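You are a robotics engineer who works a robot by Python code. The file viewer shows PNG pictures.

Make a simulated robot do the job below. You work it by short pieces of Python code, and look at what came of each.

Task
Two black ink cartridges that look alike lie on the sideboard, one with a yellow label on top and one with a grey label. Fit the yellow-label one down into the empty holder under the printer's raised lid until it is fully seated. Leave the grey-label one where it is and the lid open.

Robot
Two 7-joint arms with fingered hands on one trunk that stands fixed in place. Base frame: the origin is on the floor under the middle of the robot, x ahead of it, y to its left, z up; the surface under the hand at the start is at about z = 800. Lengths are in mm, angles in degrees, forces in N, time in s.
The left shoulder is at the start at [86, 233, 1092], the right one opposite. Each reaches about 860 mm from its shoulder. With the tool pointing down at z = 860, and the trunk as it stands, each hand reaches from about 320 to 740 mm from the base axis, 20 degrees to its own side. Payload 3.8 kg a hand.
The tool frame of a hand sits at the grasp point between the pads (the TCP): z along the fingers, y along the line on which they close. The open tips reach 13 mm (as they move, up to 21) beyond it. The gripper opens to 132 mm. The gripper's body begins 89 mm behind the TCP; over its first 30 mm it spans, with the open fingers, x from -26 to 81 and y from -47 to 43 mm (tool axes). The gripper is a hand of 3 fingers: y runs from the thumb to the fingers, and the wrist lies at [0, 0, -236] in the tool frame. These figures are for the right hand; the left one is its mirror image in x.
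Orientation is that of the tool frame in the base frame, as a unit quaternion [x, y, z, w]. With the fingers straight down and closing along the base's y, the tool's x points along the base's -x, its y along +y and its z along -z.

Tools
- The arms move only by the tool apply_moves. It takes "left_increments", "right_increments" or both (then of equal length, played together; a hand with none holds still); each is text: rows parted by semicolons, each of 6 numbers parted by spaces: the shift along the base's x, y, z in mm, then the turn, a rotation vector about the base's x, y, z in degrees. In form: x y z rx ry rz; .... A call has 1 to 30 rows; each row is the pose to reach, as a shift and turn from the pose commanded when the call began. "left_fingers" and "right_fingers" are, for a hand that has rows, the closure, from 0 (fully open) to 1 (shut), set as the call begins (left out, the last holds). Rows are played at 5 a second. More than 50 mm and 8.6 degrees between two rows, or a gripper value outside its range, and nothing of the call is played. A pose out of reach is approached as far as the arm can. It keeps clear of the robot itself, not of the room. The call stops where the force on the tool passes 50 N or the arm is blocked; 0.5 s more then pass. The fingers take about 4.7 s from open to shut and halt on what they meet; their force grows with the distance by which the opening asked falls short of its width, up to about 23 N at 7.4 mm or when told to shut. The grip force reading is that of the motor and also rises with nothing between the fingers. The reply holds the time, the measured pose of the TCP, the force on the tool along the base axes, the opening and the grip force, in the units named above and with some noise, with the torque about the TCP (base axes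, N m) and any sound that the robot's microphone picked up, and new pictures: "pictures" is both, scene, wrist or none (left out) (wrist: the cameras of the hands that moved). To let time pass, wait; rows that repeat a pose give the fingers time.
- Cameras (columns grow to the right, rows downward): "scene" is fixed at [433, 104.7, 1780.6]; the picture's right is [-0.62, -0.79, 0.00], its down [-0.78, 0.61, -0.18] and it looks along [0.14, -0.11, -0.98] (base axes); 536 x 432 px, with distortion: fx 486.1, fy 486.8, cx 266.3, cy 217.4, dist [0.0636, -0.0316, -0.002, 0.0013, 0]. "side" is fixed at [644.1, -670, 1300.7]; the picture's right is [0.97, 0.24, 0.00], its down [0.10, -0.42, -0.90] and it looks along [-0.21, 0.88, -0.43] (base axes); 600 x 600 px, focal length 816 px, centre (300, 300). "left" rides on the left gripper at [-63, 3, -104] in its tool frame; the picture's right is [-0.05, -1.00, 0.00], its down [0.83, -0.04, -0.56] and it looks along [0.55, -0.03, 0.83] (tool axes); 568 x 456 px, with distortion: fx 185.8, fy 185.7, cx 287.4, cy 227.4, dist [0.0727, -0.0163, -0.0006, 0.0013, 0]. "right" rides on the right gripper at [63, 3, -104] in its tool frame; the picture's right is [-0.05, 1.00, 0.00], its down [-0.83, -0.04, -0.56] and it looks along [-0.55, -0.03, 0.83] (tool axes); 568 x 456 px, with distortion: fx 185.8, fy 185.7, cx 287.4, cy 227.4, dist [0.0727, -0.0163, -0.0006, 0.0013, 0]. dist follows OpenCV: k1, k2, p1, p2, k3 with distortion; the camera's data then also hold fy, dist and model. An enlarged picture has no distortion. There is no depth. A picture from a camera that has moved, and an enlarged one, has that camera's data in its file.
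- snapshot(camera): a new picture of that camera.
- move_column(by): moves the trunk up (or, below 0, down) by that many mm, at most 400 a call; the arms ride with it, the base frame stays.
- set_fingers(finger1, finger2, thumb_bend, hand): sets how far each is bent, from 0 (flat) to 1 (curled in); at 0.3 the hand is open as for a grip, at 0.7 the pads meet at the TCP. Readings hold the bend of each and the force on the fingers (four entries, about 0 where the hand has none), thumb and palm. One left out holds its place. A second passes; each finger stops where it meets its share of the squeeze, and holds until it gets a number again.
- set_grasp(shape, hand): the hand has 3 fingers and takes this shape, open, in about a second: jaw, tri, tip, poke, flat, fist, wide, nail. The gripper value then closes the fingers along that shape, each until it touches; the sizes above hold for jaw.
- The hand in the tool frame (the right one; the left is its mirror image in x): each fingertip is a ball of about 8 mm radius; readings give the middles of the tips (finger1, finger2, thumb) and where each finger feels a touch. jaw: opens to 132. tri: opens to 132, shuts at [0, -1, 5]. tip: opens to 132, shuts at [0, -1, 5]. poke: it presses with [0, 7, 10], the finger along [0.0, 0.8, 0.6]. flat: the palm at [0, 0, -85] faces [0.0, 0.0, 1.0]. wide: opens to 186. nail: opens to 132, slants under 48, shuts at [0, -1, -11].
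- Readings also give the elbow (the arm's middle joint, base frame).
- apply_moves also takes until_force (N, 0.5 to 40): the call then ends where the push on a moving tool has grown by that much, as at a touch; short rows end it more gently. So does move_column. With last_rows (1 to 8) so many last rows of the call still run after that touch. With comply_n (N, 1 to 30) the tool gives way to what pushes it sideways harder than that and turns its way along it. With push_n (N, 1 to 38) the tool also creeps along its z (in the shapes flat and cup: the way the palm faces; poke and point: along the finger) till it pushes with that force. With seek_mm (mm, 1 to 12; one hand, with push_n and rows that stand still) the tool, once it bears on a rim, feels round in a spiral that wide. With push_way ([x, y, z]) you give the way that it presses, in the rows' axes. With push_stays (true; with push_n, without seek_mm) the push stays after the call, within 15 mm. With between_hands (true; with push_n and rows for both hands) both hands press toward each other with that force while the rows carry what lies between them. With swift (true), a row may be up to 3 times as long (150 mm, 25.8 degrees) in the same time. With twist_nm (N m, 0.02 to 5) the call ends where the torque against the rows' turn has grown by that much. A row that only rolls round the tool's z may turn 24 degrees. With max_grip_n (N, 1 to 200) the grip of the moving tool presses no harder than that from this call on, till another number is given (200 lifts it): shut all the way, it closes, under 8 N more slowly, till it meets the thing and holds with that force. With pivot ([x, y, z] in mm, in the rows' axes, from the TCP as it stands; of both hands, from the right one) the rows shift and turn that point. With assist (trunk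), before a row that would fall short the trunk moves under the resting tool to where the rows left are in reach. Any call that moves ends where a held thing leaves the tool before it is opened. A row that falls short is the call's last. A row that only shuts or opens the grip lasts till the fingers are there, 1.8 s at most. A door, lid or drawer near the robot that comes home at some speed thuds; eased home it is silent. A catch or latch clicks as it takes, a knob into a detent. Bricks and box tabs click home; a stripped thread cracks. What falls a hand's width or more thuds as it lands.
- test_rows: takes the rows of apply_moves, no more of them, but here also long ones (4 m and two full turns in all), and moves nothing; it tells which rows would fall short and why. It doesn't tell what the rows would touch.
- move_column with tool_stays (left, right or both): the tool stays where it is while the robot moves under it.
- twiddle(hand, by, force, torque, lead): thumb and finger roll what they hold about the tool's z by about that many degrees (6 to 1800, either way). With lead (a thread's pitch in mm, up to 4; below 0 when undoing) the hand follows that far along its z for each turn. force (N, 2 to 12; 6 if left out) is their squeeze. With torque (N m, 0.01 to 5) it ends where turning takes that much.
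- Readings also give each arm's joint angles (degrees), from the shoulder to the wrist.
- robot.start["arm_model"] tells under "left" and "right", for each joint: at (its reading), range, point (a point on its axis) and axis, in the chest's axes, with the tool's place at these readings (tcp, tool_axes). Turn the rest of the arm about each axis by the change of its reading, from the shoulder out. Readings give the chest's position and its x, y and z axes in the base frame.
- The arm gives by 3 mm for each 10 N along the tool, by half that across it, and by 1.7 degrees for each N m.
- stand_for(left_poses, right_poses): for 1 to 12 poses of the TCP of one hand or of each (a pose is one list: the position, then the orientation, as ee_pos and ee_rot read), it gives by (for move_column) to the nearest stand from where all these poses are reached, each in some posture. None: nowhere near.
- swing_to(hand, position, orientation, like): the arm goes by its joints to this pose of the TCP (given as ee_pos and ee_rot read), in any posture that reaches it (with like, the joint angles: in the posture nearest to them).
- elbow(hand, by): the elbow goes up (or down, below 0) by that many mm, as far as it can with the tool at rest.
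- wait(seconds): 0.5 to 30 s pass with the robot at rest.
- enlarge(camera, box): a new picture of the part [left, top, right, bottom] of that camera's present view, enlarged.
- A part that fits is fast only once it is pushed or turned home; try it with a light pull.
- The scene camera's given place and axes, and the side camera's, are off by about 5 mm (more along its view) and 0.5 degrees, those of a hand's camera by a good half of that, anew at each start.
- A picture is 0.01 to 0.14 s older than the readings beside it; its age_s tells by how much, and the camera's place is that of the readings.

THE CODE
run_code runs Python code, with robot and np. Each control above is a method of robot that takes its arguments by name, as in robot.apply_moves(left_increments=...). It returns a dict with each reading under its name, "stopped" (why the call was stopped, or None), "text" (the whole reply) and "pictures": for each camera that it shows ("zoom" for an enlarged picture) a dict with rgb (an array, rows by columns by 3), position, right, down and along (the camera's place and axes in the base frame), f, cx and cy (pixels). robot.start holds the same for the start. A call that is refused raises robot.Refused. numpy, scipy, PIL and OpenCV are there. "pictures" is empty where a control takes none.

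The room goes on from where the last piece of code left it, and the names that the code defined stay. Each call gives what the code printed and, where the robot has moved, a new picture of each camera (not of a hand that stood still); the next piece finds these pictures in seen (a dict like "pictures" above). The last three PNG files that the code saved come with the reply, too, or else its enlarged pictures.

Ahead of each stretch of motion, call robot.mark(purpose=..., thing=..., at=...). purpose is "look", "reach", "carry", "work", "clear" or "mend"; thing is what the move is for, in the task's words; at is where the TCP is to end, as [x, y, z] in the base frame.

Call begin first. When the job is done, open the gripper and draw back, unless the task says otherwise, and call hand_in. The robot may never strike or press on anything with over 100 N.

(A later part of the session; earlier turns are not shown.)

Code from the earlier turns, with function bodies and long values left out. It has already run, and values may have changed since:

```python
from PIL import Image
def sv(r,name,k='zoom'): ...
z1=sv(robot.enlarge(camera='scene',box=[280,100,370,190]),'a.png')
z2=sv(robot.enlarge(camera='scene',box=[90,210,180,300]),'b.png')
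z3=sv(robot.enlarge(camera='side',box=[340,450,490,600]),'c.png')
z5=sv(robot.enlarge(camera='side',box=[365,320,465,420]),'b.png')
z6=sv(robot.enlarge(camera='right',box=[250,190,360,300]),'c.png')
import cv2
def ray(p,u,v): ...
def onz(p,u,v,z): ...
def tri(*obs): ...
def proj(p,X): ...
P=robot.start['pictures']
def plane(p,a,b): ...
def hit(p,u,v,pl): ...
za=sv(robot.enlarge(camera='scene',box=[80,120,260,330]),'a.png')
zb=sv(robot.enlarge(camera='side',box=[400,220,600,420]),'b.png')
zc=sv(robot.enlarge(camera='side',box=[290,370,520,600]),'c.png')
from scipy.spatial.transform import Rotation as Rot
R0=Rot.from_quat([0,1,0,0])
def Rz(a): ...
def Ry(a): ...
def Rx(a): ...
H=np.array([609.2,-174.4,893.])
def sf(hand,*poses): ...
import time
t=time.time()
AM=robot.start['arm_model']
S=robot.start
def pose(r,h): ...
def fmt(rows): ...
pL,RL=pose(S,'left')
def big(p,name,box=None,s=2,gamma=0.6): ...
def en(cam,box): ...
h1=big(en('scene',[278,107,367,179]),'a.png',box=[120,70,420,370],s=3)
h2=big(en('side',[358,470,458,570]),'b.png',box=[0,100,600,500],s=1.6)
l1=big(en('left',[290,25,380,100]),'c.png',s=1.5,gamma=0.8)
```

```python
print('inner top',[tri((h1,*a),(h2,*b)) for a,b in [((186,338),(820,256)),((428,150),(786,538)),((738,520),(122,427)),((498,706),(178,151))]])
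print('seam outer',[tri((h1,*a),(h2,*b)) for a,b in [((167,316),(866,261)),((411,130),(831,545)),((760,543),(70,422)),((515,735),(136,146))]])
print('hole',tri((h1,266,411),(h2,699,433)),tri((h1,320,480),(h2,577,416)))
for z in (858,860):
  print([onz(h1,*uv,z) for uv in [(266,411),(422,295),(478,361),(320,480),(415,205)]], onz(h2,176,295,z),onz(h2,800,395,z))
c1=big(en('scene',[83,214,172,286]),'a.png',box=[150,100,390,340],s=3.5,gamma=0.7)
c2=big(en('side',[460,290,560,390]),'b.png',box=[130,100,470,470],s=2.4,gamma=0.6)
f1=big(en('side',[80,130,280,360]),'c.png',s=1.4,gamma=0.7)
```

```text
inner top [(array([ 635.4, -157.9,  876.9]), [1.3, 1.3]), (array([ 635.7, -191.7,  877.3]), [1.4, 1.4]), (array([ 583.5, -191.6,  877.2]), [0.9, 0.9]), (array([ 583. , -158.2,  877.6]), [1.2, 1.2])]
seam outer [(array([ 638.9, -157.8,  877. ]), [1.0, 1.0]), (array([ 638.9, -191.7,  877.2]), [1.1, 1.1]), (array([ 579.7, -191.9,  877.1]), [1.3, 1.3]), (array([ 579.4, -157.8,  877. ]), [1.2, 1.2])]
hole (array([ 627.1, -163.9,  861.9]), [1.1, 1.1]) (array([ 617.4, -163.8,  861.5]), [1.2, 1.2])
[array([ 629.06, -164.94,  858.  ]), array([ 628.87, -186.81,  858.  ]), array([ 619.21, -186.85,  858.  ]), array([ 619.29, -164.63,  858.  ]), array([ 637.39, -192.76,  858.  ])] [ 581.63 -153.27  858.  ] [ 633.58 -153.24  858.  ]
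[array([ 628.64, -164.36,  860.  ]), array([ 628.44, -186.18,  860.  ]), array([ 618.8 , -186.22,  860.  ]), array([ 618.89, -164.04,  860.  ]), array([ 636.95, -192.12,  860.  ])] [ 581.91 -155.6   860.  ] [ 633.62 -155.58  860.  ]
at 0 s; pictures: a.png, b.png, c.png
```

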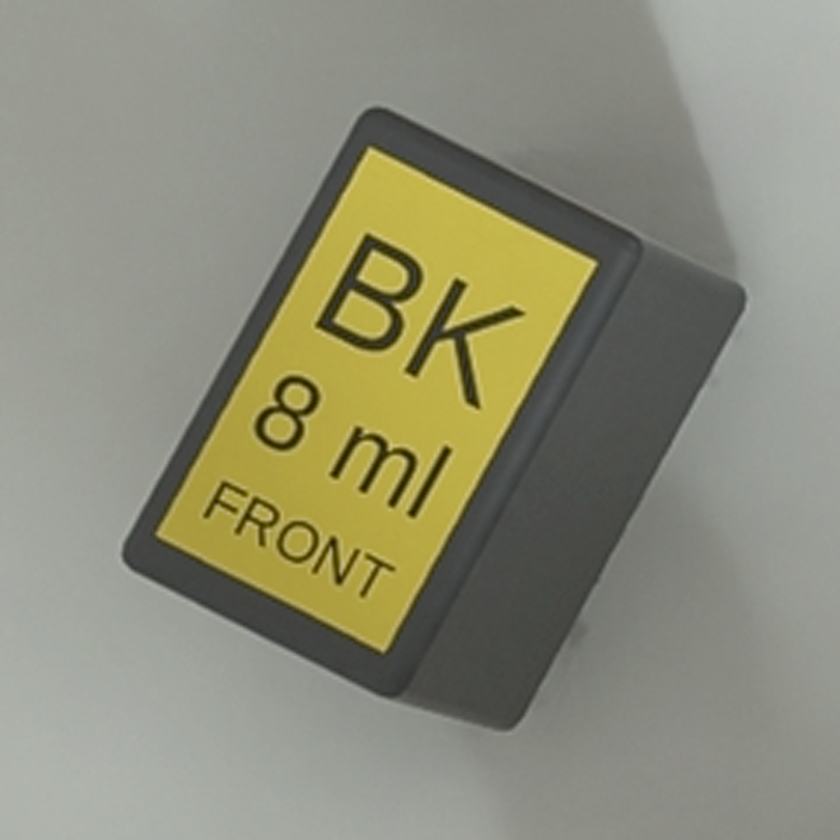

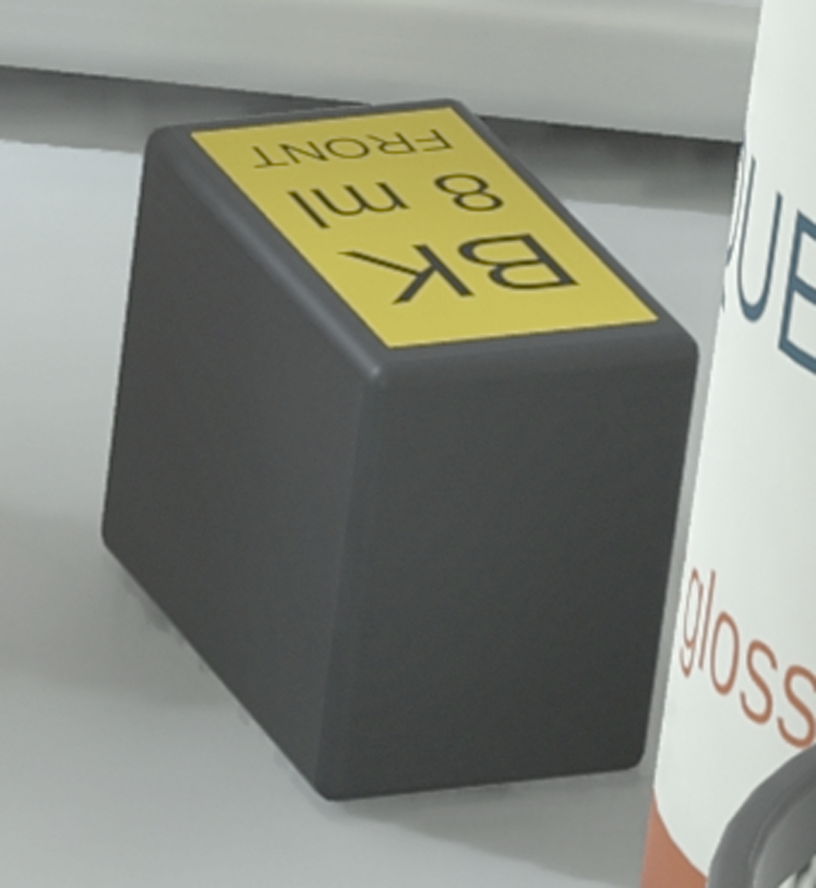

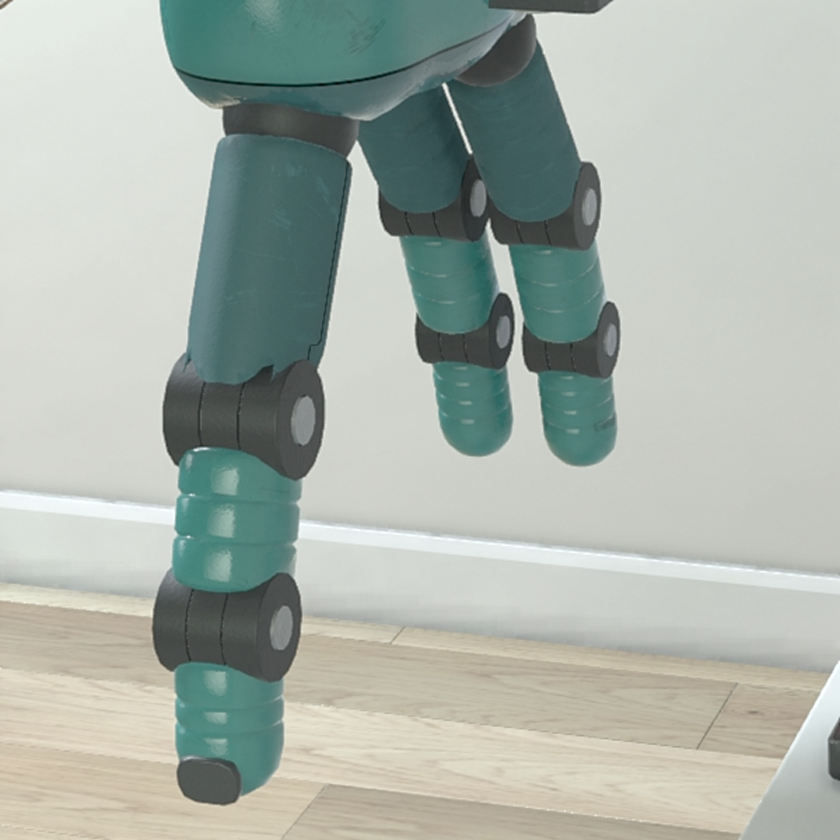

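```python
def tips(r,h):
    p,R=pose(r,h);return p+R.apply(np.array(r[h+'_fingertips']))
def over(p,pts,name,rad=8,col=(255,0,0)):
    im=p['rgb'].copy()
    for X in pts:
        u=proj(p,X);d=(np.array(X)-p['position'])@p['along']
        cv2.circle(im,(int(u[0]*16),int(u[1]*16)),int(16*rad*p['f']/d),col,1,cv2.LINE_AA,4)
    Image.fromarray(im).save(name)
pR,RR=pose(S,'right')
TR=pR+RR.apply([[12,74.3,5],[-12,74.3,5],[0,-74.5,4]]);TL=pL+RL.apply([[-12,74.3,5],[12,74.3,5],[0,-74.5,4]])
over(f1,TR,'a.png');print([proj(f1,x) for x in TR])
f2=big(en('side',[290,20,390,120]),'b.png',s=1.2,gamma=0.7);over(f2,TL,'b.png');print([proj(f2,x) for x in TL])
f3=big(en('scene',[345,165,434,237]),'c.png',s=1.2,gamma=0.7);over(f3,TR,'c.png');print([proj(f3,x) for x in TR])
f4=big(en('scene',[180,260,269,332]),'d.png',s=1.2,gamma=0.7);over(f4,TL,'d.png');print([proj(f4,x) for x in TL])
Image.fromarray(np.hstack([np.array(Image.open('c.png')),np.array(Image.open('d.png'))])).save('c.png')
import os;os.remove('d.png')
```

```text
[array([481.13, 416.04]), array([588.82, 425.83]), array([239.85, 737.02])]
[array([543.52, 397.79]), array([397.39, 391.28]), array([279.63, 577.89])]
[array([298.35, 370.77]), array([222.84, 280.76]), array([ 799.98, -102.35])]
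[array([-374.2 ,  724.42]), array([-297.1 ,  834.19]), array([326.41, 262.5 ])]
at 0 s; pictures: a.png, b.png, c.png
```

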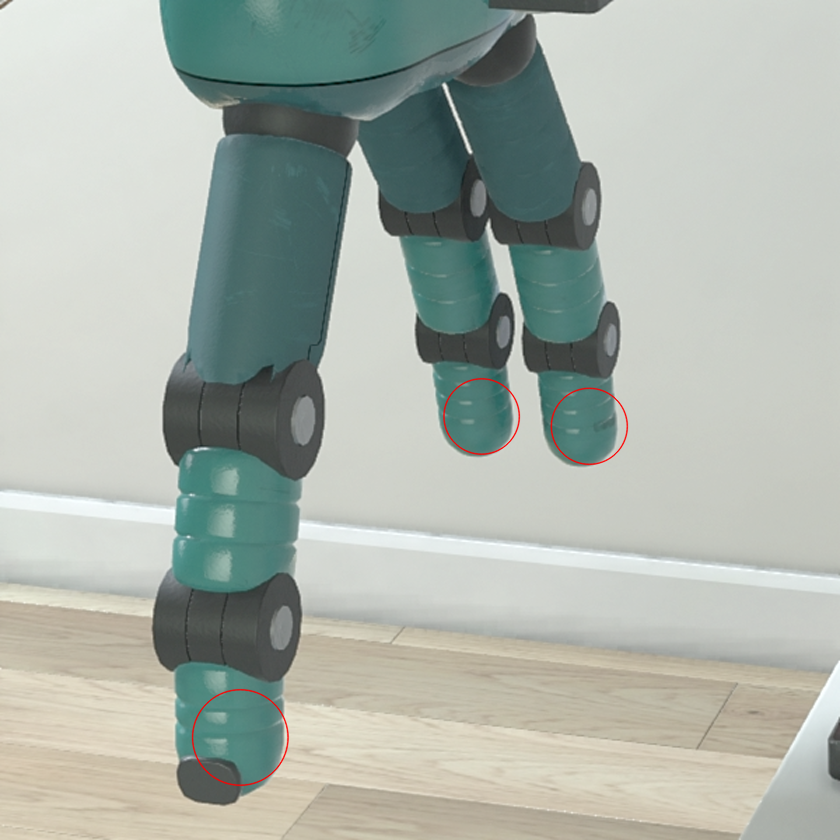

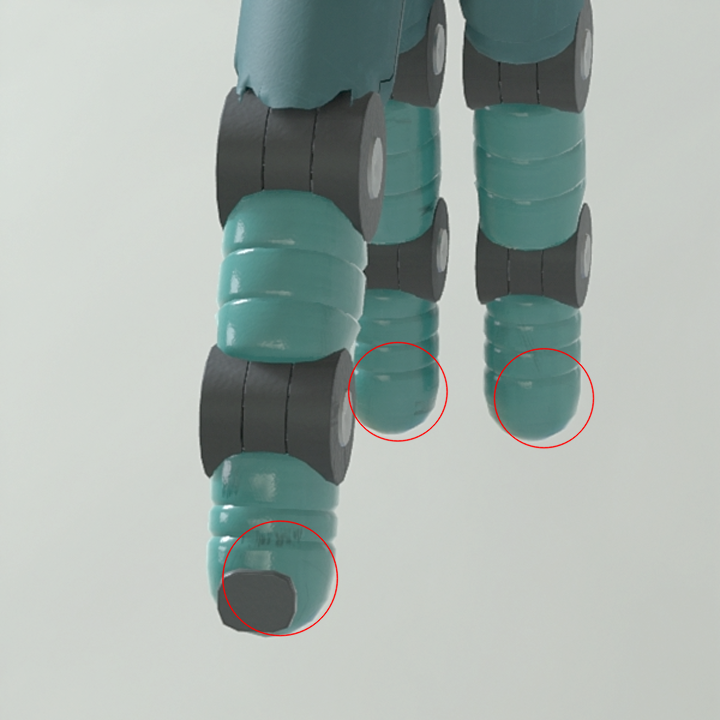

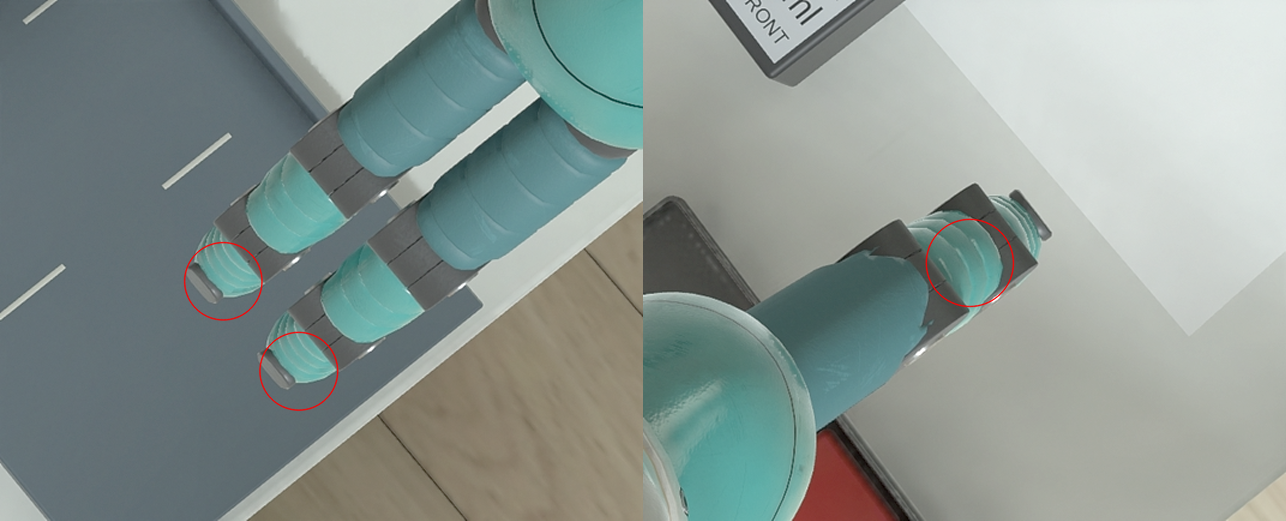

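```python
from scipy.optimize import least_squares
def corr(p,c):
    q=dict(p);M=np.array([p['right'],p['down'],p['along']]).T
    M2=M@Rot.from_rotvec(c[3:],degrees=True).as_matrix()
    q['position']=np.array(p['position'])+M@c[:3];q['right'],q['down'],q['along']=M2.T;return q
cams=['scene','side','left','right']
known=[('side',f1,TR[0],(475,419),.7),('side',f1,TR[1],(580,428),.7),('side',f1,TR[2],(230,744),1),('side',f2,TL[0],(532,391),.7),('side',f2,TL[1],(390,385),.7),('side',f2,TL[2],(272,575),1),
 ('scene',f3,TR[0],(304,346),1),('scene',f3,TR[1],(232,261),1),('scene',f4,TL[2],(360,234),1.2)]
feat={
 'y0':[('scene',c1,(369,146)),('side',c2,(657,319))],'y1':[('scene',c1,(599,263)),('side',c2,(387,347))],'y2':[('scene',c1,(386,654)),('side',c2,(190,133))],'y3':[('scene',c1,(155,538)),('side',c2,(453,108))],
 'h0':[('scene',h1,(186,338)),('side',h2,(820,256))],'h1':[('scene',h1,(428,150)),('side',h2,(786,538))],'h2':[('scene',h1,(738,520)),('side',h2,(122,427))],'h3':[('scene',h1,(498,706)),('side',h2,(178,151))],
 'hole0':[('scene',h1,(266,411)),('side',h2,(699,433))],'hole1':[('scene',h1,(320,480)),('side',h2,(577,416)),('right',z6,(296,197))],
 'print':[('scene',z1,(483,36)),('side',z3,(152,470)),('right',z6,(62,257))],'on':[('scene',z1,(89,338)),('side',z5,(292,505)),('right',z6,(509,237))],
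 'g0':[('side',z5,(358,264)),('left',l1,(521,275))],'g1':[('side',z5,(227,249)),('left',l1,(490,462))],'g2':[('side',z5,(252,150)),('left',l1,(253,446))],'g3':[('side',z5,(378,164)),('left',l1,(274,258))],
 'pa0':[('scene',za,(444,385)),('side',zc,(8,29))],'pa1':[('scene',za,(525,314)),('side',P['side'],(275.5,432))],
 'can':[('scene',za,(180,150)),('side',zb,(504,93))],'stamp':[('scene',z2,(277,366)),('side',zb,(156,222))]}
def ba():
    names=list(feat);X0=np.array([tri(*[(p,*uv) for c,p,uv in feat[n]])[0] for n in names])
    def res(x):
        cs=dict(zip(cams,x[:24].reshape(4,6)));X=x[24:].reshape(-1,3);r=[]
        for c in cams:
            s=np.array([4,4,7,.4,.4,.4])*(1 if c in cams[:2] else .55);r+=list(cs[c]/s)
        for c,p,Xk,uv,s in known:
            q=corr(p,cs[c]);d=(Xk-q['position'])@q['along'];r+=list((proj(q,Xk)-uv)*d/q['f']/s)
        for n,Xk in zip(names,X):
            for c,p,uv in feat[n]:
                q=corr(p,cs[c]);d=(Xk-q['position'])@q['along'];k=d/q['f'];r+=list((proj(q,Xk)-uv)*k/np.hypot(.3 if n not in('can','stamp') else 2,k))
            if n[:2]=='pa': r.append((Xk[2]-800)/4)
        return np.array(r)
    o=least_squares(res,np.r_[np.zeros(24),X0.ravel()]);print('rms',np.sqrt(np.mean(o.fun**2)),np.abs(o.fun).max())
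    return dict(zip(cams,o.x[:24].reshape(4,6))),dict(zip(names,o.x[24:].reshape(-1,3)))
CS,F=ba()
print(CS)
for n in F:print(n,F[n])
Y=np.array([F['y%d'%i] for i in range(4)]);Hh=np.array([F['h%d'%i] for i in range(4)])
d=Y[2]+Y[3]-Y[0]-Y[1];print(Y.mean(0),np.degrees(np.arctan2(d[1],d[0])))
d=Hh[2]+Hh[3]-Hh[0]-Hh[1];print(Hh.mean(0),np.degrees(np.arctan2(d[1],d[0])))
```

```text
rms 0.38198049327503375 1.2917421937912472
{'scene': array([-2.18,  0.48, -9.04, -0.28, -0.14,  0.3 ]), 'side': array([ 0.88, -2.71,  1.6 , -0.19,  0.05, -0.04]), 'left': array([ 0.07,  1.1 ,  1.56, -0.08,  0.03, -0.02]), 'right': array([-1.45,  1.23, -3.36, -0.04, -0.06,  0.16])}
y0 [706.2  247.56 840.34]
y1 [684.11 237.16 840.24]
y2 [666.91 273.8  840.14]
y3 [689.01 284.39 840.01]
h0 [ 635.58 -153.46  874.35]
h1 [ 635.72 -187.51  874.79]
h2 [ 583.11 -187.14  874.41]
h3 [ 582.68 -153.5   874.72]
hole0 [ 627.2  -159.38  859.1 ]
hole1 [ 617.38 -159.19  858.71]
print [ 599.74 -268.62  918.28]
on [600.11 -71.71 918.01]
g0 [593.82 131.95 841.16]
g1 [569.58 131.91 841.06]
g2 [569.54 172.4  840.4 ]
g3 [593.76 172.31 840.55]
pa0 [443.15 130.1  798.07]
pa1 [449.23  26.08 797.9 ]
can [731.03 180.34 971.22]
stamp [611.84 281.   860.92]
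[686.56 260.73 840.18] 115.08362922221181
[ 609.27 -170.41  874.57] 179.82293970766824
at 0 s; pictures: none, as the robot has not moved
```

```python
from scipy.interpolate import CubicSpline
from scipy.spatial.transform import Slerp
from math import comb
TILT=20
Rp=Ry(-TILT)*R0; Rg=Rz(115.1-180)*Rp
Cc=np.array([686.6,260.7,841.]); Hc=np.array([609.3,-170.4,875.])
G=Cc+[0,0,-10]-Rg.apply([0,0,5])
PG=G-Rg.apply([0,0,30])+[0,0,30]
cmd={'left':(pL.copy(),R0),'right':(pR.copy(),R0)}
def bez(pts,s):
    n=len(pts)-1;return sum(comb(n,i)*s**i*(1-s)**(n-i)*np.array(p,float) for i,p in enumerate(pts))
def path(h,pts,R1,n,rspan=(0,1)):
    p0,Ra=cmd[h];pts=[p0]+list(pts)
    ss=np.linspace(0,1,400);B=np.array([bez(pts,s) for s in ss]);L=np.r_[0,np.cumsum(np.linalg.norm(np.diff(B,axis=0),axis=1))]
    rv=(R1*Ra.inv()).as_rotvec();out=[]
    for i in range(1,n+1):
        t=i/n;e=.3*t+.7*(3*t*t-2*t**3)
        p=np.array([np.interp(e*L[-1],L,B[:,k]) for k in range(3)]) if L[-1]>1e-6 else p0
        w=np.clip((t-rspan[0])/(rspan[1]-rspan[0]),0,1);w=.3*w+.7*(3*w*w-2*w**3)
        out.append((p,Rot.from_rotvec(rv*w)*Ra))
    return out
def rows(h,ps):
    p0,Ra=cmd[h];return fmt([list(p-p0)+list((R*Ra.inv()).as_rotvec(degrees=True)) for p,R in ps])
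Hs=np.array([Hc[0],Hc[1],891.])-Rp.apply([0,0,5])
ps=[(PG,Rg),(G,Rg),(G+[-20,10,100],Rg),(np.array([620,120,975]),Rz(-35)*Rp),(np.array([600,-50,975]),Rp),(Hs+[0,0,78],Rp),(Hs+[0,0,30],Rp),(Hs,Rp),(Hs+[6,-6,-8],Rp)]
pr=[(pR,R0)]*3+[(pR+[-20,-70,0],R0)]+[(pR+[-40,-130,0],R0)]*5
print(G,PG,Hs)
print(robot.test_rows(left_increments=rows('left',ps),right_increments=rows('right',pr))['text'])
p1=path('left',[np.array([560,250,1060]),PG-Rg.apply([0,0,100]),PG],Rg,14,(0,.85))
print(robot.test_rows(left_increments=rows('left',p1))['text'])
for p,R in p1: print(p,'wrist',p+R.apply([0,0,-236]),'cam',p+R.apply([-81,0,-89]))
```

```text
[685.87 262.25 835.7 ] [681.52 271.54 893.89] [ 607.59 -170.4   895.7 ]
every row is in reach
left fingertips at the last pose, as now bent (base frame): [[626.0, -102.0, 887.0], [603.0, -102.0, 879.0], [614.0, -251.0, 884.0]]
right fingertips at the last pose, as now bent (base frame): [[388.0, -246.0, 1066.0], [412.0, -246.0, 1066.0], [400.0, -395.0, 1067.0]]
every row is in reach
left fingertips at the last pose, as now bent (base frame): [[753.0, 291.0, 894.0], [743.0, 312.0, 885.0], [613.0, 238.0, 890.0]]
[ 484.57  217.48 1124.11] wrist [ 481.74  219.37 1360.09] cam [ 564.42  214.64 1214.11]
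[ 496.61  222.75 1114.13] wrist [ 489.34  227.98 1349.96] cam [ 574.28  215.41 1205.75]
[ 512.38  229.69 1101.2 ] wrist [ 499.71  239.75 1336.65] cam [ 586.7   216.77 1194.96]
[ 531.15  237.93 1085.88] wrist [ 512.74  254.28 1320.59] cam [ 600.8   218.92 1182.15]
[ 552.07  246.97 1068.56] wrist [ 528.23  270.87 1302.13] cam [ 615.77  221.95 1167.55]
[ 574.24  256.19 1049.54] wrist [ 545.8   288.6  1281.56] cam [ 630.92  225.8  1151.25]
[ 596.69  264.92 1029.02] wrist [ 564.82  306.28 1259.17] cam [ 645.65  230.16 1133.31]
[ 618.36  272.4  1007.2 ] wrist [ 584.34  322.59 1235.28] cam [ 659.42  234.46 1113.76]
[638.08 277.86 984.41] wrist [ 603.11  336.16 1210.41] cam [ 671.66  237.92 1092.85]
[654.67 280.64 961.29] wrist [ 619.65  345.8  1185.4 ] cam [ 681.76  239.68 1071.16]
[667.17 280.52 939.  ] wrist [ 632.55  350.8  1161.61] cam [ 689.3   239.21 1049.84]
[675.28 278.03 919.22] wrist [ 641.04  351.13 1140.98] cam [ 694.66  236.67 1030.55]
[679.65 274.5  903.72] wrist [ 645.41  347.6  1125.49] cam [ 699.03  233.14 1015.05]
[681.52 271.54 893.89] wrist [ 647.28  344.63 1115.66] cam [ 700.9   230.18 1005.23]
at 0 s; pictures: scene, side
```

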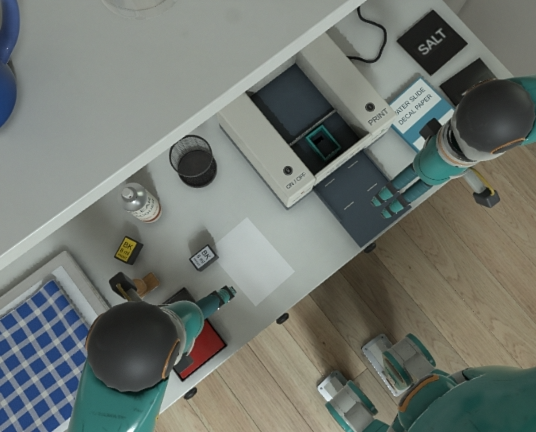

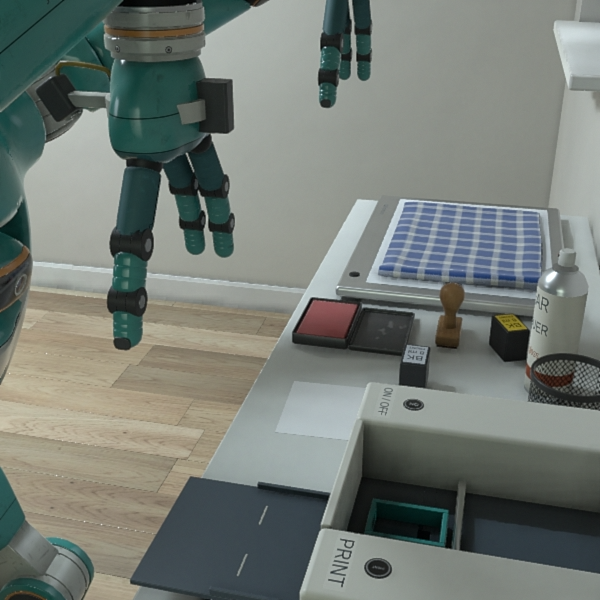

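```python
def go(L=None,R=None,**kw):
    a={}
    if L is not None:a['left_increments']=rows('left',L)
    if R is not None:a['right_increments']=rows('right',R)
    r=robot.apply_moves(**a,**kw)
    for h,ps in (('left',L),('right',R)):
        if ps is not None: cmd[h]=(np.array(ps[-1][0],float),ps[-1][1]) if not r['stopped'] else pose(r,h)
    print('\n'.join(l for l in r['text'].split('\n') if R is not None or not l.startswith('right_')));print('stopped:',r['stopped'])
    return r
robot.mark(purpose='reach',thing='yellow-label ink cartridge',at=[float(v) for v in G])
r=go(L=p1,left_fingers=0.59)
print(cmd['left'][0],(pose(r,'left')[1]*Rg.inv()).as_rotvec(degrees=True))
```

```text
time: 3.2
left_ee_pos: [680.3, 269.6, 893.2]
left_ee_rot: [0.529, 0.831, -0.094, 0.148]
left_ft_force: [0.0, -0.5, 0.2]
left_wrist_torque: [-0.04, 0.02, 0.0]
left_grip_width: 53.4
left_gripper_force: 0.0
left_shape: jaw
left_bend: [0.54, 0.54, 0.54]
left_finger forces: [0.0, 0.1, 0.1, 0.1, 0.0, 0.0]
left_fingertips: [[-12.6, 34.7, 4.4], [12.0, 34.9, 5.2], [0.2, -36.0, 4.2]]
left_joint angles: [105.5, 62.8, -69.4, 58.3, -73.8, 78.8, -136.5]
left_elbow: [357.1, 413.5, 1099.7]
left joints allow a turn about the tool's z of: [30.0, -320.0]
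trunk travel left (down, up): [-379.0, 103.0]
chest position: [39.9, -0.1, 1078.1]
chest axes: [[0.8964, 0.0, -0.4433], [0.0, 1.0, 0.0], [0.4433, 0.0, 0.8964]]
stopped: None
[681.52 271.54 893.89] [-0.16 -0.1  -0.06]
at 3 s; pictures: scene, left, side
```

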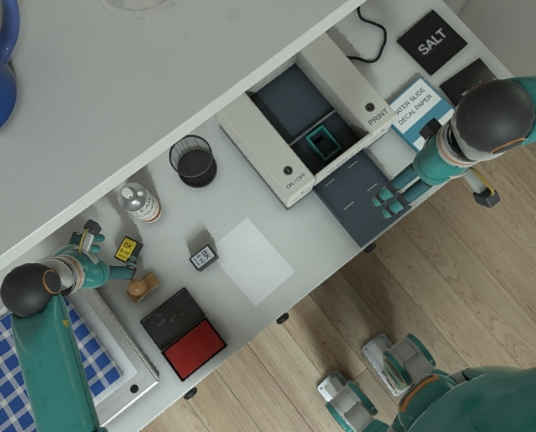

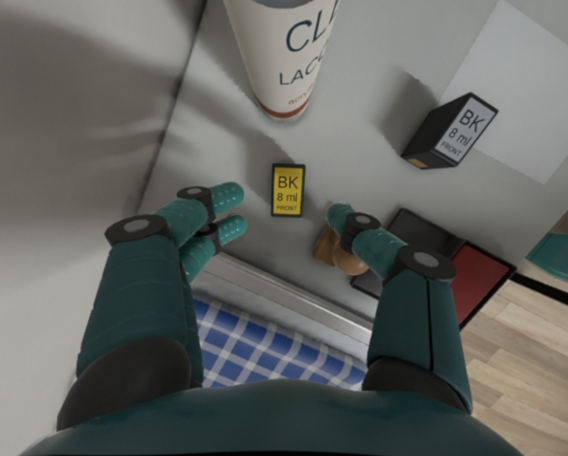

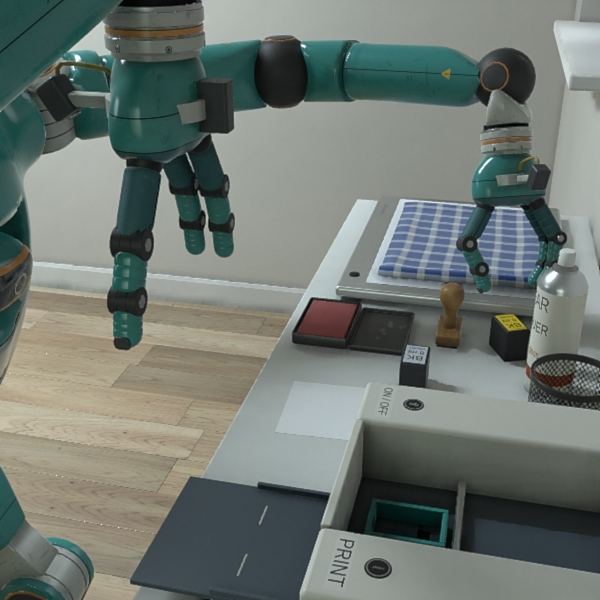

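```python
def label_corners(p):
    im=p['rgb'].astype(float);s=(im[...,0]+im[...,1])/2-im[...,2]
    s=cv2.GaussianBlur(s,(0,0),1);m=(s>0.5*np.percentile(s[s>30],70)).astype(np.uint8)
    cs,_=cv2.findContours(m,cv2.RETR_EXTERNAL,cv2.CHAIN_APPROX_NONE);c=max(cs,key=cv2.contourArea)
    ap=cv2.approxPolyDP(cv2.convexHull(c),0.03*cv2.arcLength(cv2.convexHull(c),True),True)[:,0].astype(float);c=c[:,0].astype(float)
    assert len(ap)==4,ap
    ls=[];ctr=ap.mean(0)
    for i in range(4):
        a,b=ap[i],ap[(i+1)%4];d=(b-a)/np.linalg.norm(b-a);n=np.array([-d[1],d[0]]);t=(c-a)@d/np.linalg.norm(b-a)
        q=c[(abs((c-a)@n)<4)&(t>.1)&(t<.9)];vx,vy,x0,y0=cv2.fitLine(q.astype(np.float32),cv2.DIST_HUBER,0,.01,.01)[:,0]
        n=np.array([-vy,vx]);n=n*np.sign((np.array([x0,y0])-ctr)@n);ls.append((n,n@[x0,y0]+.5))
    return np.array([np.linalg.solve([ls[i-1][0],ls[i][0]],[ls[i-1][1],ls[i][1]]) for i in range(4)])+.5
w1=en('left',[238,150,338,230]);Image.fromarray(w1['rgb']).save('a.png')
lc=label_corners(w1);print(lc)
for i in range(4):
    u=proj(corr(w1,CS['left']),F['y%d'%i]);j=np.argmin(np.linalg.norm(lc-u,axis=1));print(i,u,lc[j],onz(corr(w1,CS['left']),*lc[j],841),F['y%d'%i])
    feat['y%d'%i].append(('left',w1,tuple(lc[j])))
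rA=r;pA,RA=pose(r,'left');TA=pA+RA.apply([[-12,34.9,5],[12,34.9,5],[0,-35.7,4]])
w2=big(en('left',[190,130,380,280]),'b.png',s=1.5,gamma=.7);over(w2,TA,'b.png');print([proj(w2,x) for x in TA])
w3=big(en('side',[455,240,555,340]),'c.png',s=1.3,gamma=.7);over(corr(w3,CS['side']),TA,'c.png');print([proj(corr(w3,CS['side']),x) for x in TA])
w4=en('left',[410,75,510,175])
```

```text
[[208.97  97.85]
 [366.1  104.8 ]
 [350.42 362.14]
 [201.96 356.36]]
0 [193.15 112.93] [208.97  97.85] [705.   244.45 841.  ] [706.2  247.56 840.34]
1 [350.39 121.03] [366.1 104.8] [683.16 233.98 841.  ] [684.11 237.16 840.24]
2 [334.46 377.11] [350.42 362.14] [665.91 270.29 841.  ] [666.91 273.8  840.14]
3 [185.33 371.37] [201.96 356.36] [687.75 280.73 841.  ] [689.01 284.39 840.01]
[array([192.75, 294.97]), array([209.09, 437.77]), array([676.9, 395.8])]
[array([679.43, 328.29]), array([607.36, 317.79]), array([218.97, 353.76])]
at 3 s; pictures: a.png, b.png, c.png
```

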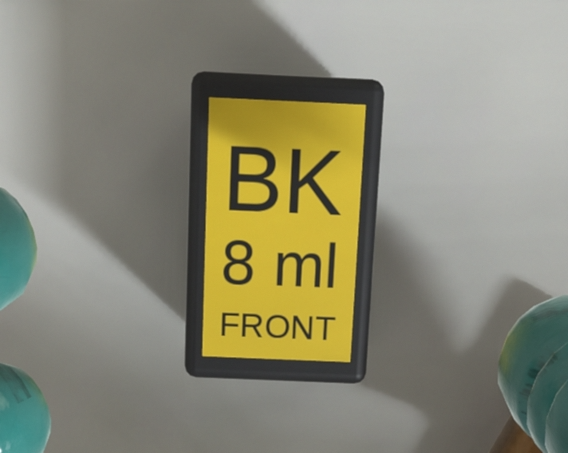

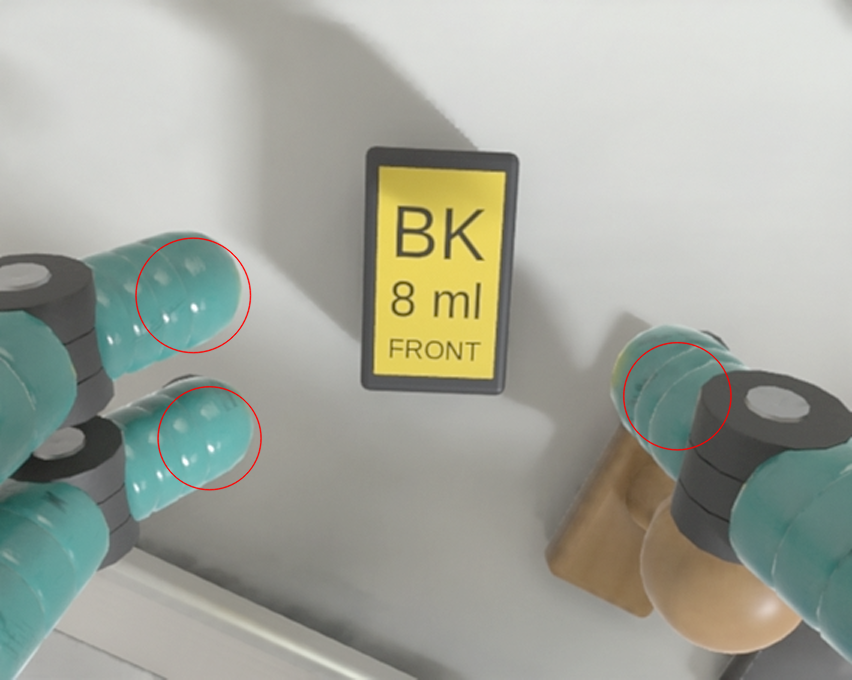

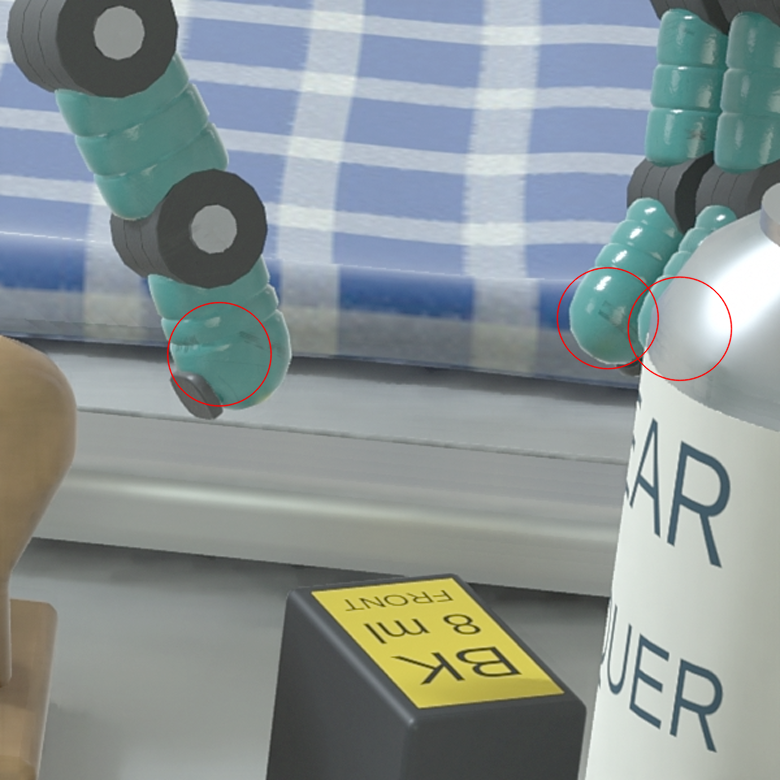

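```python
known+=[('left',w2,TA[0],(184,289),.5),('left',w2,TA[1],(201,428),.5),('left',w2,TA[2],(668,381),.7),('side',w3,TA[1],(616,316),.8),('side',w3,TA[2],(232,352),.8)]
CS,F=ba();print(CS)
def summ():
    for k in 'yh':
        Y=np.array([F[k+'%d'%i] for i in range(4)]);d=Y[2]+Y[3]-Y[0]-Y[1];print(k,Y.mean(0),np.degrees(np.arctan2(d[1],d[0])),np.linalg.norm(d)/2,np.linalg.norm(Y[0]+Y[3]-Y[1]-Y[2])/2)
summ();print(F['pa0'],F['pa1'],F['hole0'],F['can'],F['stamp'],F['g0'])
print([onz(corr(w1,CS['left']),*u,841.5) for u in lc])
q=robot.snapshot(camera='left');print(q['text'],q['pictures']['left']['position'],w1['position'],pA+RA.apply([-63,3,-104]))
```

```text
rms 0.44799077550552974 1.6076191592568083
{'scene': array([-4.77,  1.38, -4.7 , -0.2 ,  0.13,  0.32]), 'side': array([ 1.38, -1.33,  3.95, -0.06, -0.03,  0.15]), 'left': array([ 0.99,  0.67,  0.83, -0.35, -0.03,  0.12]), 'right': array([-1.87,  0.95, -3.31, -0.02, -0.1 ,  0.16])}
y [684.68 257.22 841.69] 115.18459810048041 40.21447743205859 24.26225654363585
h [ 607.95 -171.16  875.52] 179.73374385978218 52.47699490356908 33.72339142412334
[442.6  127.72 800.43] [448.66  24.4  799.92] [ 625.74 -160.25  860.15] [729.39 178.04 971.26] [610.52 277.5  862.55] [592.44 130.77 842.  ]
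[array([704.14, 244.22, 841.5 ]), array([682.27, 233.8 , 841.5 ]), array([665.08, 270.2 , 841.5 ]), array([686.98, 280.59, 841.5 ])]
taken [ 693.2  250.3 1013.1] [ 693.2  250.3 1013.1] [ 692.82  249.79 1012.55]
at 3 s; pictures: none, as the robot has not moved
```

```python
Cc=np.array([684.6,257.2,841.8]);Rg=Rz(115.2-180)*Rp
G=Cc+[0,0,-10]-Rg.apply([0,0,5]);off=np.array([1.0,1.5,0.5])
robot.mark(purpose='reach',thing='yellow-label ink cartridge',at=[float(v) for v in G])
r=go(L=path('left',[G+off+[0,0,40],G+off],Rg,7))
print(G,pose(r,'left')[0]-G)
if not r['stopped'] and np.linalg.norm(pose(r,'left')[0]-G)<2.5 and np.linalg.norm(r['left_ft_force'])<3:
    r=go(L=[cmd['left']],left_fingers=1.0)
w5=big(en('side',[460,270,560,370]),'a.png',s=1.3,gamma=.7)
w6=big(en('left',[200,150,380,294]),'b.png',s=1.4,gamma=.8)
```

```text
time: 5.0
left_ee_pos: [683.6, 261.0, 837.2]
left_ee_rot: [0.529, 0.831, -0.094, 0.148]
left_ft_force: [0.6, -0.8, 0.3]
left_wrist_torque: [0.02, 0.01, 0.0]
left_grip_width: 53.4
left_gripper_force: 0.2
left_shape: jaw
left_bend: [0.54, 0.54, 0.54]
left_finger forces: [0.1, 0.1, 0.0, 0.0, 0.0, 0.0]
left_fingertips: [[-12.6, 34.7, 4.4], [12.0, 34.9, 5.2], [0.2, -36.0, 4.2]]
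left_joint angles: [100.7, 59.9, -69.9, 57.6, -75.2, 73.3, -137.3]
left_elbow: [362.1, 405.3, 1070.9]
left joints allow a turn about the tool's z of: [30.0, -330.0]
trunk travel left (down, up): [-379.0, 103.0]
chest position: [39.9, -0.1, 1078.1]
chest axes: [[0.8964, 0.0, -0.4433], [0.0, 1.0, 0.0], [0.4433, 0.0, 0.8964]]
stopped: None
[683.87 258.75 836.5 ] [-0.27  2.25  0.7 ]
time: 6.6
left_ee_pos: [683.6, 261.2, 837.5]
left_ee_rot: [0.527, 0.832, -0.094, 0.146]
left_ft_force: [-0.3, -0.3, -0.7]
left_mean force: [-0.04, 0.23, 0.26]
left_wrist_torque: [0.02, 0.01, -0.03]
left_grip_width: 26.0
left_gripper_force: 23.5
left_shape: jaw
left_bend: [0.62, 0.62, 0.63]
left_finger forces: [9.9, 10.1, 0.0, 0.0, 20.0, 0.0]
left_fingertips: [[-12.1, 22.6, 5.5], [11.4, 21.4, 5.3], [-0.1, -18.8, 4.0]]
left_touch: [[-12.0, 17.7, 4.6], [12.0, 17.0, 5.6], [-0.2, -13.5, 3.7]]
left_joint angles: [100.7, 60.0, -69.9, 57.6, -75.2, 73.3, -137.2]
left_elbow: [362.1, 405.3, 1070.9]
left joints allow a turn about the tool's z of: [30.0, -330.0]
trunk travel left (down, up): [-379.0, 103.0]
chest position: [39.8, -0.1, 1078.1]
chest axes: [[0.8964, 0.0, -0.4433], [0.0, 1.0, 0.0], [0.4433, 0.0, 0.8964]]
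stopped: None
at 7 s; pictures: scene, left, side, a.png, b.png
```

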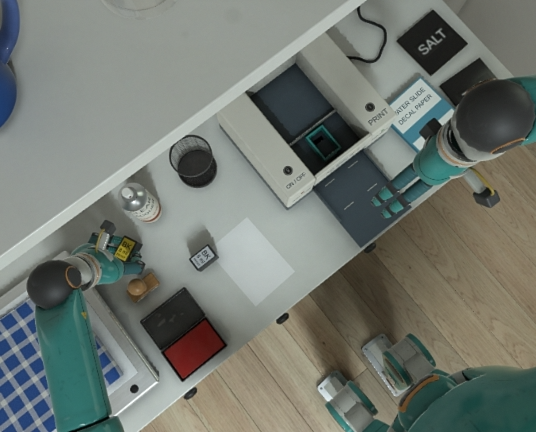

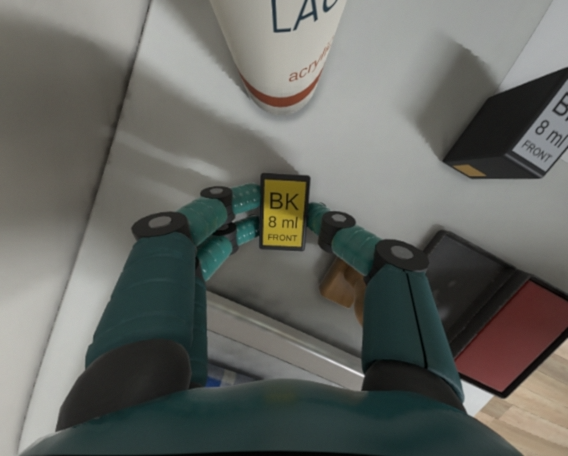

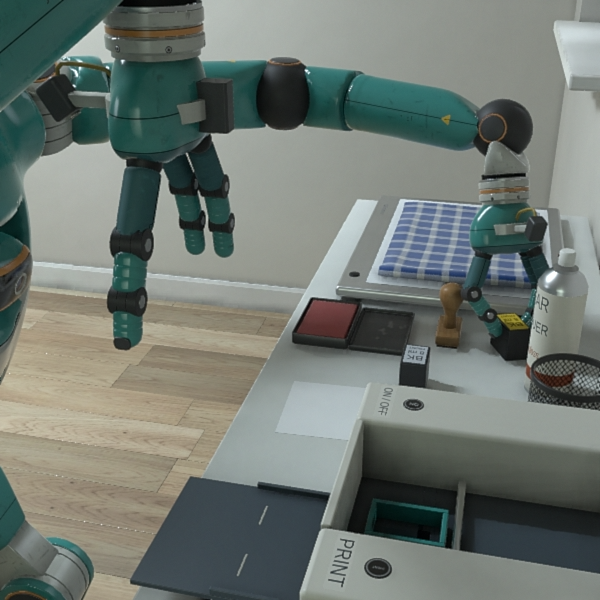

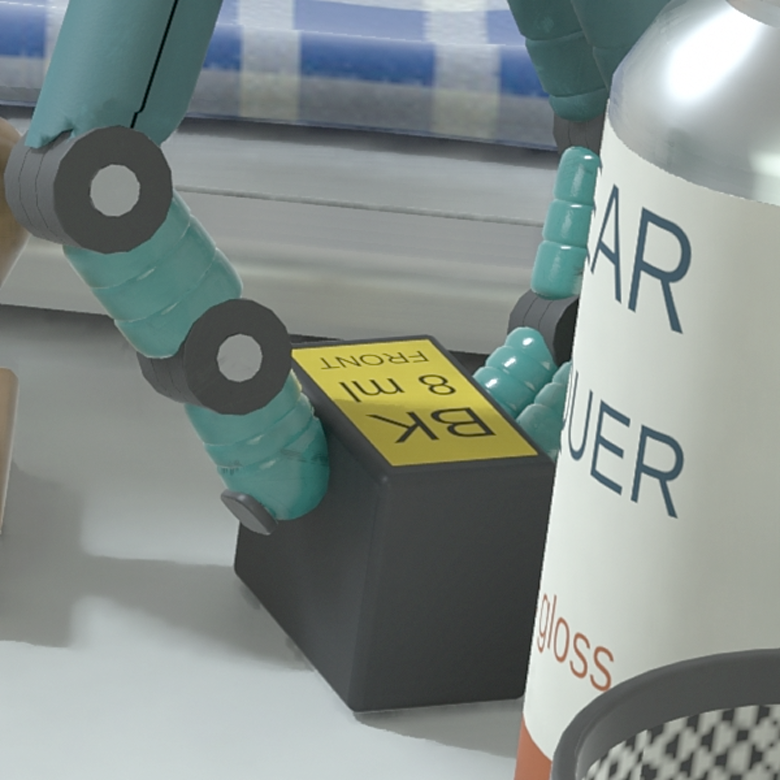

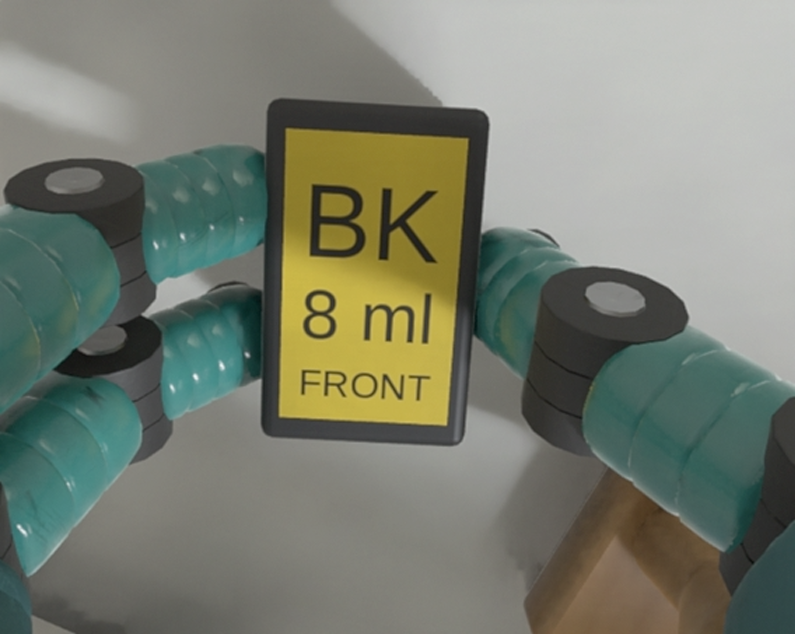

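```python
def inhand(p,r,x0=None):
    lc=label_corners(p);q=corr(p,CS['left'])
    # tool pose from the picture's own camera data
    pT,RT=pose(r,'left')
    M=np.array([[20.1,12.1,0],[20.1,-12.1,0],[-20.1,-12.1,0],[-20.1,12.1,0]])
    Rc0=RT*Rp.inv();c0=pT+RT.apply([0,1.5,-4.5])
    idx=[np.argmin(np.linalg.norm(lc-proj(q,c0+Rc0.apply(m)),axis=1)) for m in M]
    def res(x):
        Rc=Rot.from_rotvec(x[3:],degrees=True)*Rc0
        return np.concatenate([proj(q,c0+x[:3]+Rc.apply(m))-lc[j] for m,j in zip(M,idx)])
    o=least_squares(res,np.zeros(6));c=c0+o.x[:3];Rc=Rot.from_rotvec(o.x[3:],degrees=True)*Rc0
    print('top centre',c,'euler',Rc.as_euler('xyz',degrees=True),'in tool',RT.inv().apply(c-pT),'res',abs(o.fun).max(),'\n',lc[idx].ravel())
    return c,Rc
cT,RcT=inhand(w6,r);rG=r
over_h=np.array([605.,-172.5,936.])
pts=[G+[-8,12,110],np.array([610,270,1000]),np.array([590,150,990]),np.array([590,-60,985]),np.array([603,-180,1005]),over_h+[0,0,50],over_h]
p2=path('left',pts,Rp,26,(0.12,.75))
p2r=path('right',[pR+[-40,-130,0]],R0,14);p2r=p2r+[p2r[-1]]*12
for p,R in p2:
    hand=p+R.apply([[-81,0,-89],[-81,20,-119],[-81,-20,-89],[-28,62,-40],[-28,-62,-40],[-30,45,-100]])
    print(p,'bottom %.0f'%(p[2]-37.5),'can gap %.0f'%(min(np.linalg.norm(hand[:,:2]-[729.4,178],axis=1))-27),'stamp %.0f'%np.linalg.norm(p[:2]-[610.5,277.5]),'wrist',p+R.apply([0,0,-236]))
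print(robot.test_rows(left_increments=rows('left',p2),right_increments=rows('right',p2r))['text'])
```

```text
top centre [685.71 259.87 844.  ] euler [ -0.88   1.44 -65.34] in tool [-4.2   1.32 -5.4 ] res 0.28191470578195776 
 [286.19 128.37 468.23 138.31 447.38 426.06 278.2  417.51]
[684.02 261.03 845.43] bottom 808 can gap 22 stamp 75 wrist [ 649.65  334.07 1067.19]
[682.32 262.01 857.12] bottom 820 can gap 24 stamp 73 wrist [ 647.95  335.04 1078.89]
[679.31 262.86 871.71] bottom 834 can gap 26 stamp 70 wrist [ 644.95  335.9  1093.48]
[674.51 262.96 888.76] bottom 851 can gap 29 stamp 66 wrist [ 638.34  335.12 1110.53]
[667.44 261.05 907.6 ] bottom 870 can gap 32 stamp 59 wrist [ 628.2   331.59 1129.37]
[657.96 255.08 927.01] bottom 890 can gap 34 stamp 52 wrist [ 614.79  323.28 1148.77]
[646.86 242.74 944.79] bottom 907 can gap 35 stamp 50 wrist [ 599.15  307.84 1166.56]
[635.98 223.72 958.81] bottom 921 can gap 37 stamp 60 wrist [ 583.38  284.94 1180.58]
[626.67 199.92 968.81] bottom 931 can gap 37 stamp 79 wrist [ 569.08  256.48 1190.58]
[619.14 173.22 975.74] bottom 938 can gap 44 stamp 105 wrist [ 556.72  224.4  1197.51]
[613.2  144.8  980.58] bottom 943 can gap 45 stamp 133 wrist [ 546.32  190.   1202.35]
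[608.57 115.36 983.99] bottom 946 can gap 54 stamp 162 wrist [ 537.79  154.15 1205.75]
[605.05  85.38 986.4 ] bottom 949 can gap 70 stamp 192 wrist [ 531.02  117.53 1208.17]
[602.46  55.26 988.09] bottom 951 can gap 90 stamp 222 wrist [ 525.88   80.78 1209.86]
[600.66  25.33 989.23] bottom 952 can gap 113 stamp 252 wrist [ 522.25   44.49 1211.  ]
[599.53  -4.08 989.93] bottom 952 can gap 136 stamp 282 wrist [ 519.92    9.21 1211.69]
[598.99 -32.68 990.2 ] bottom 953 can gap 160 stamp 310 wrist [ 518.69  -24.51 1211.97]
[598.95 -60.17 990.04] bottom 953 can gap 184 stamp 338 wrist [ 518.34  -56.16 1211.8 ]
[599.34 -86.25 989.32] bottom 952 can gap 207 stamp 364 wrist [ 518.63  -85.24 1211.09]
[ 600.1  -110.61  987.83] bottom 950 can gap 228 stamp 388 wrist [ 519.38 -110.61 1209.6 ]
[ 601.17 -132.88  985.1 ] bottom 948 can gap 247 stamp 410 wrist [ 520.46 -132.88 1206.87]
[ 602.51 -152.39  980.03] bottom 943 can gap 265 stamp 430 wrist [ 521.79 -152.39 1201.79]
[ 603.93 -166.75  970.13] bottom 933 can gap 277 stamp 444 wrist [ 523.21 -166.75 1191.9 ]
[ 604.74 -171.93  956.34] bottom 919 can gap 282 stamp 449 wrist [ 524.03 -171.93 1178.11]
[ 604.97 -172.53  944.51] bottom 907 can gap 282 stamp 450 wrist [ 524.25 -172.53 1166.28]
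[ 605.  -172.5  936. ] bottom 898 can gap 282 stamp 450 wrist [ 524.28 -172.5  1157.77]
every row is in reach
left fingertips at the last pose, as now bent (base frame): [[617.0, -151.0, 936.0], [594.0, -151.0, 927.0], [605.0, -192.0, 932.0]]
right fingertips at the last pose, as now bent (base frame): [[388.0, -246.0, 1066.0], [412.0, -246.0, 1066.0], [400.0, -395.0, 1067.0]]
at 7 s; pictures: scene, side
```

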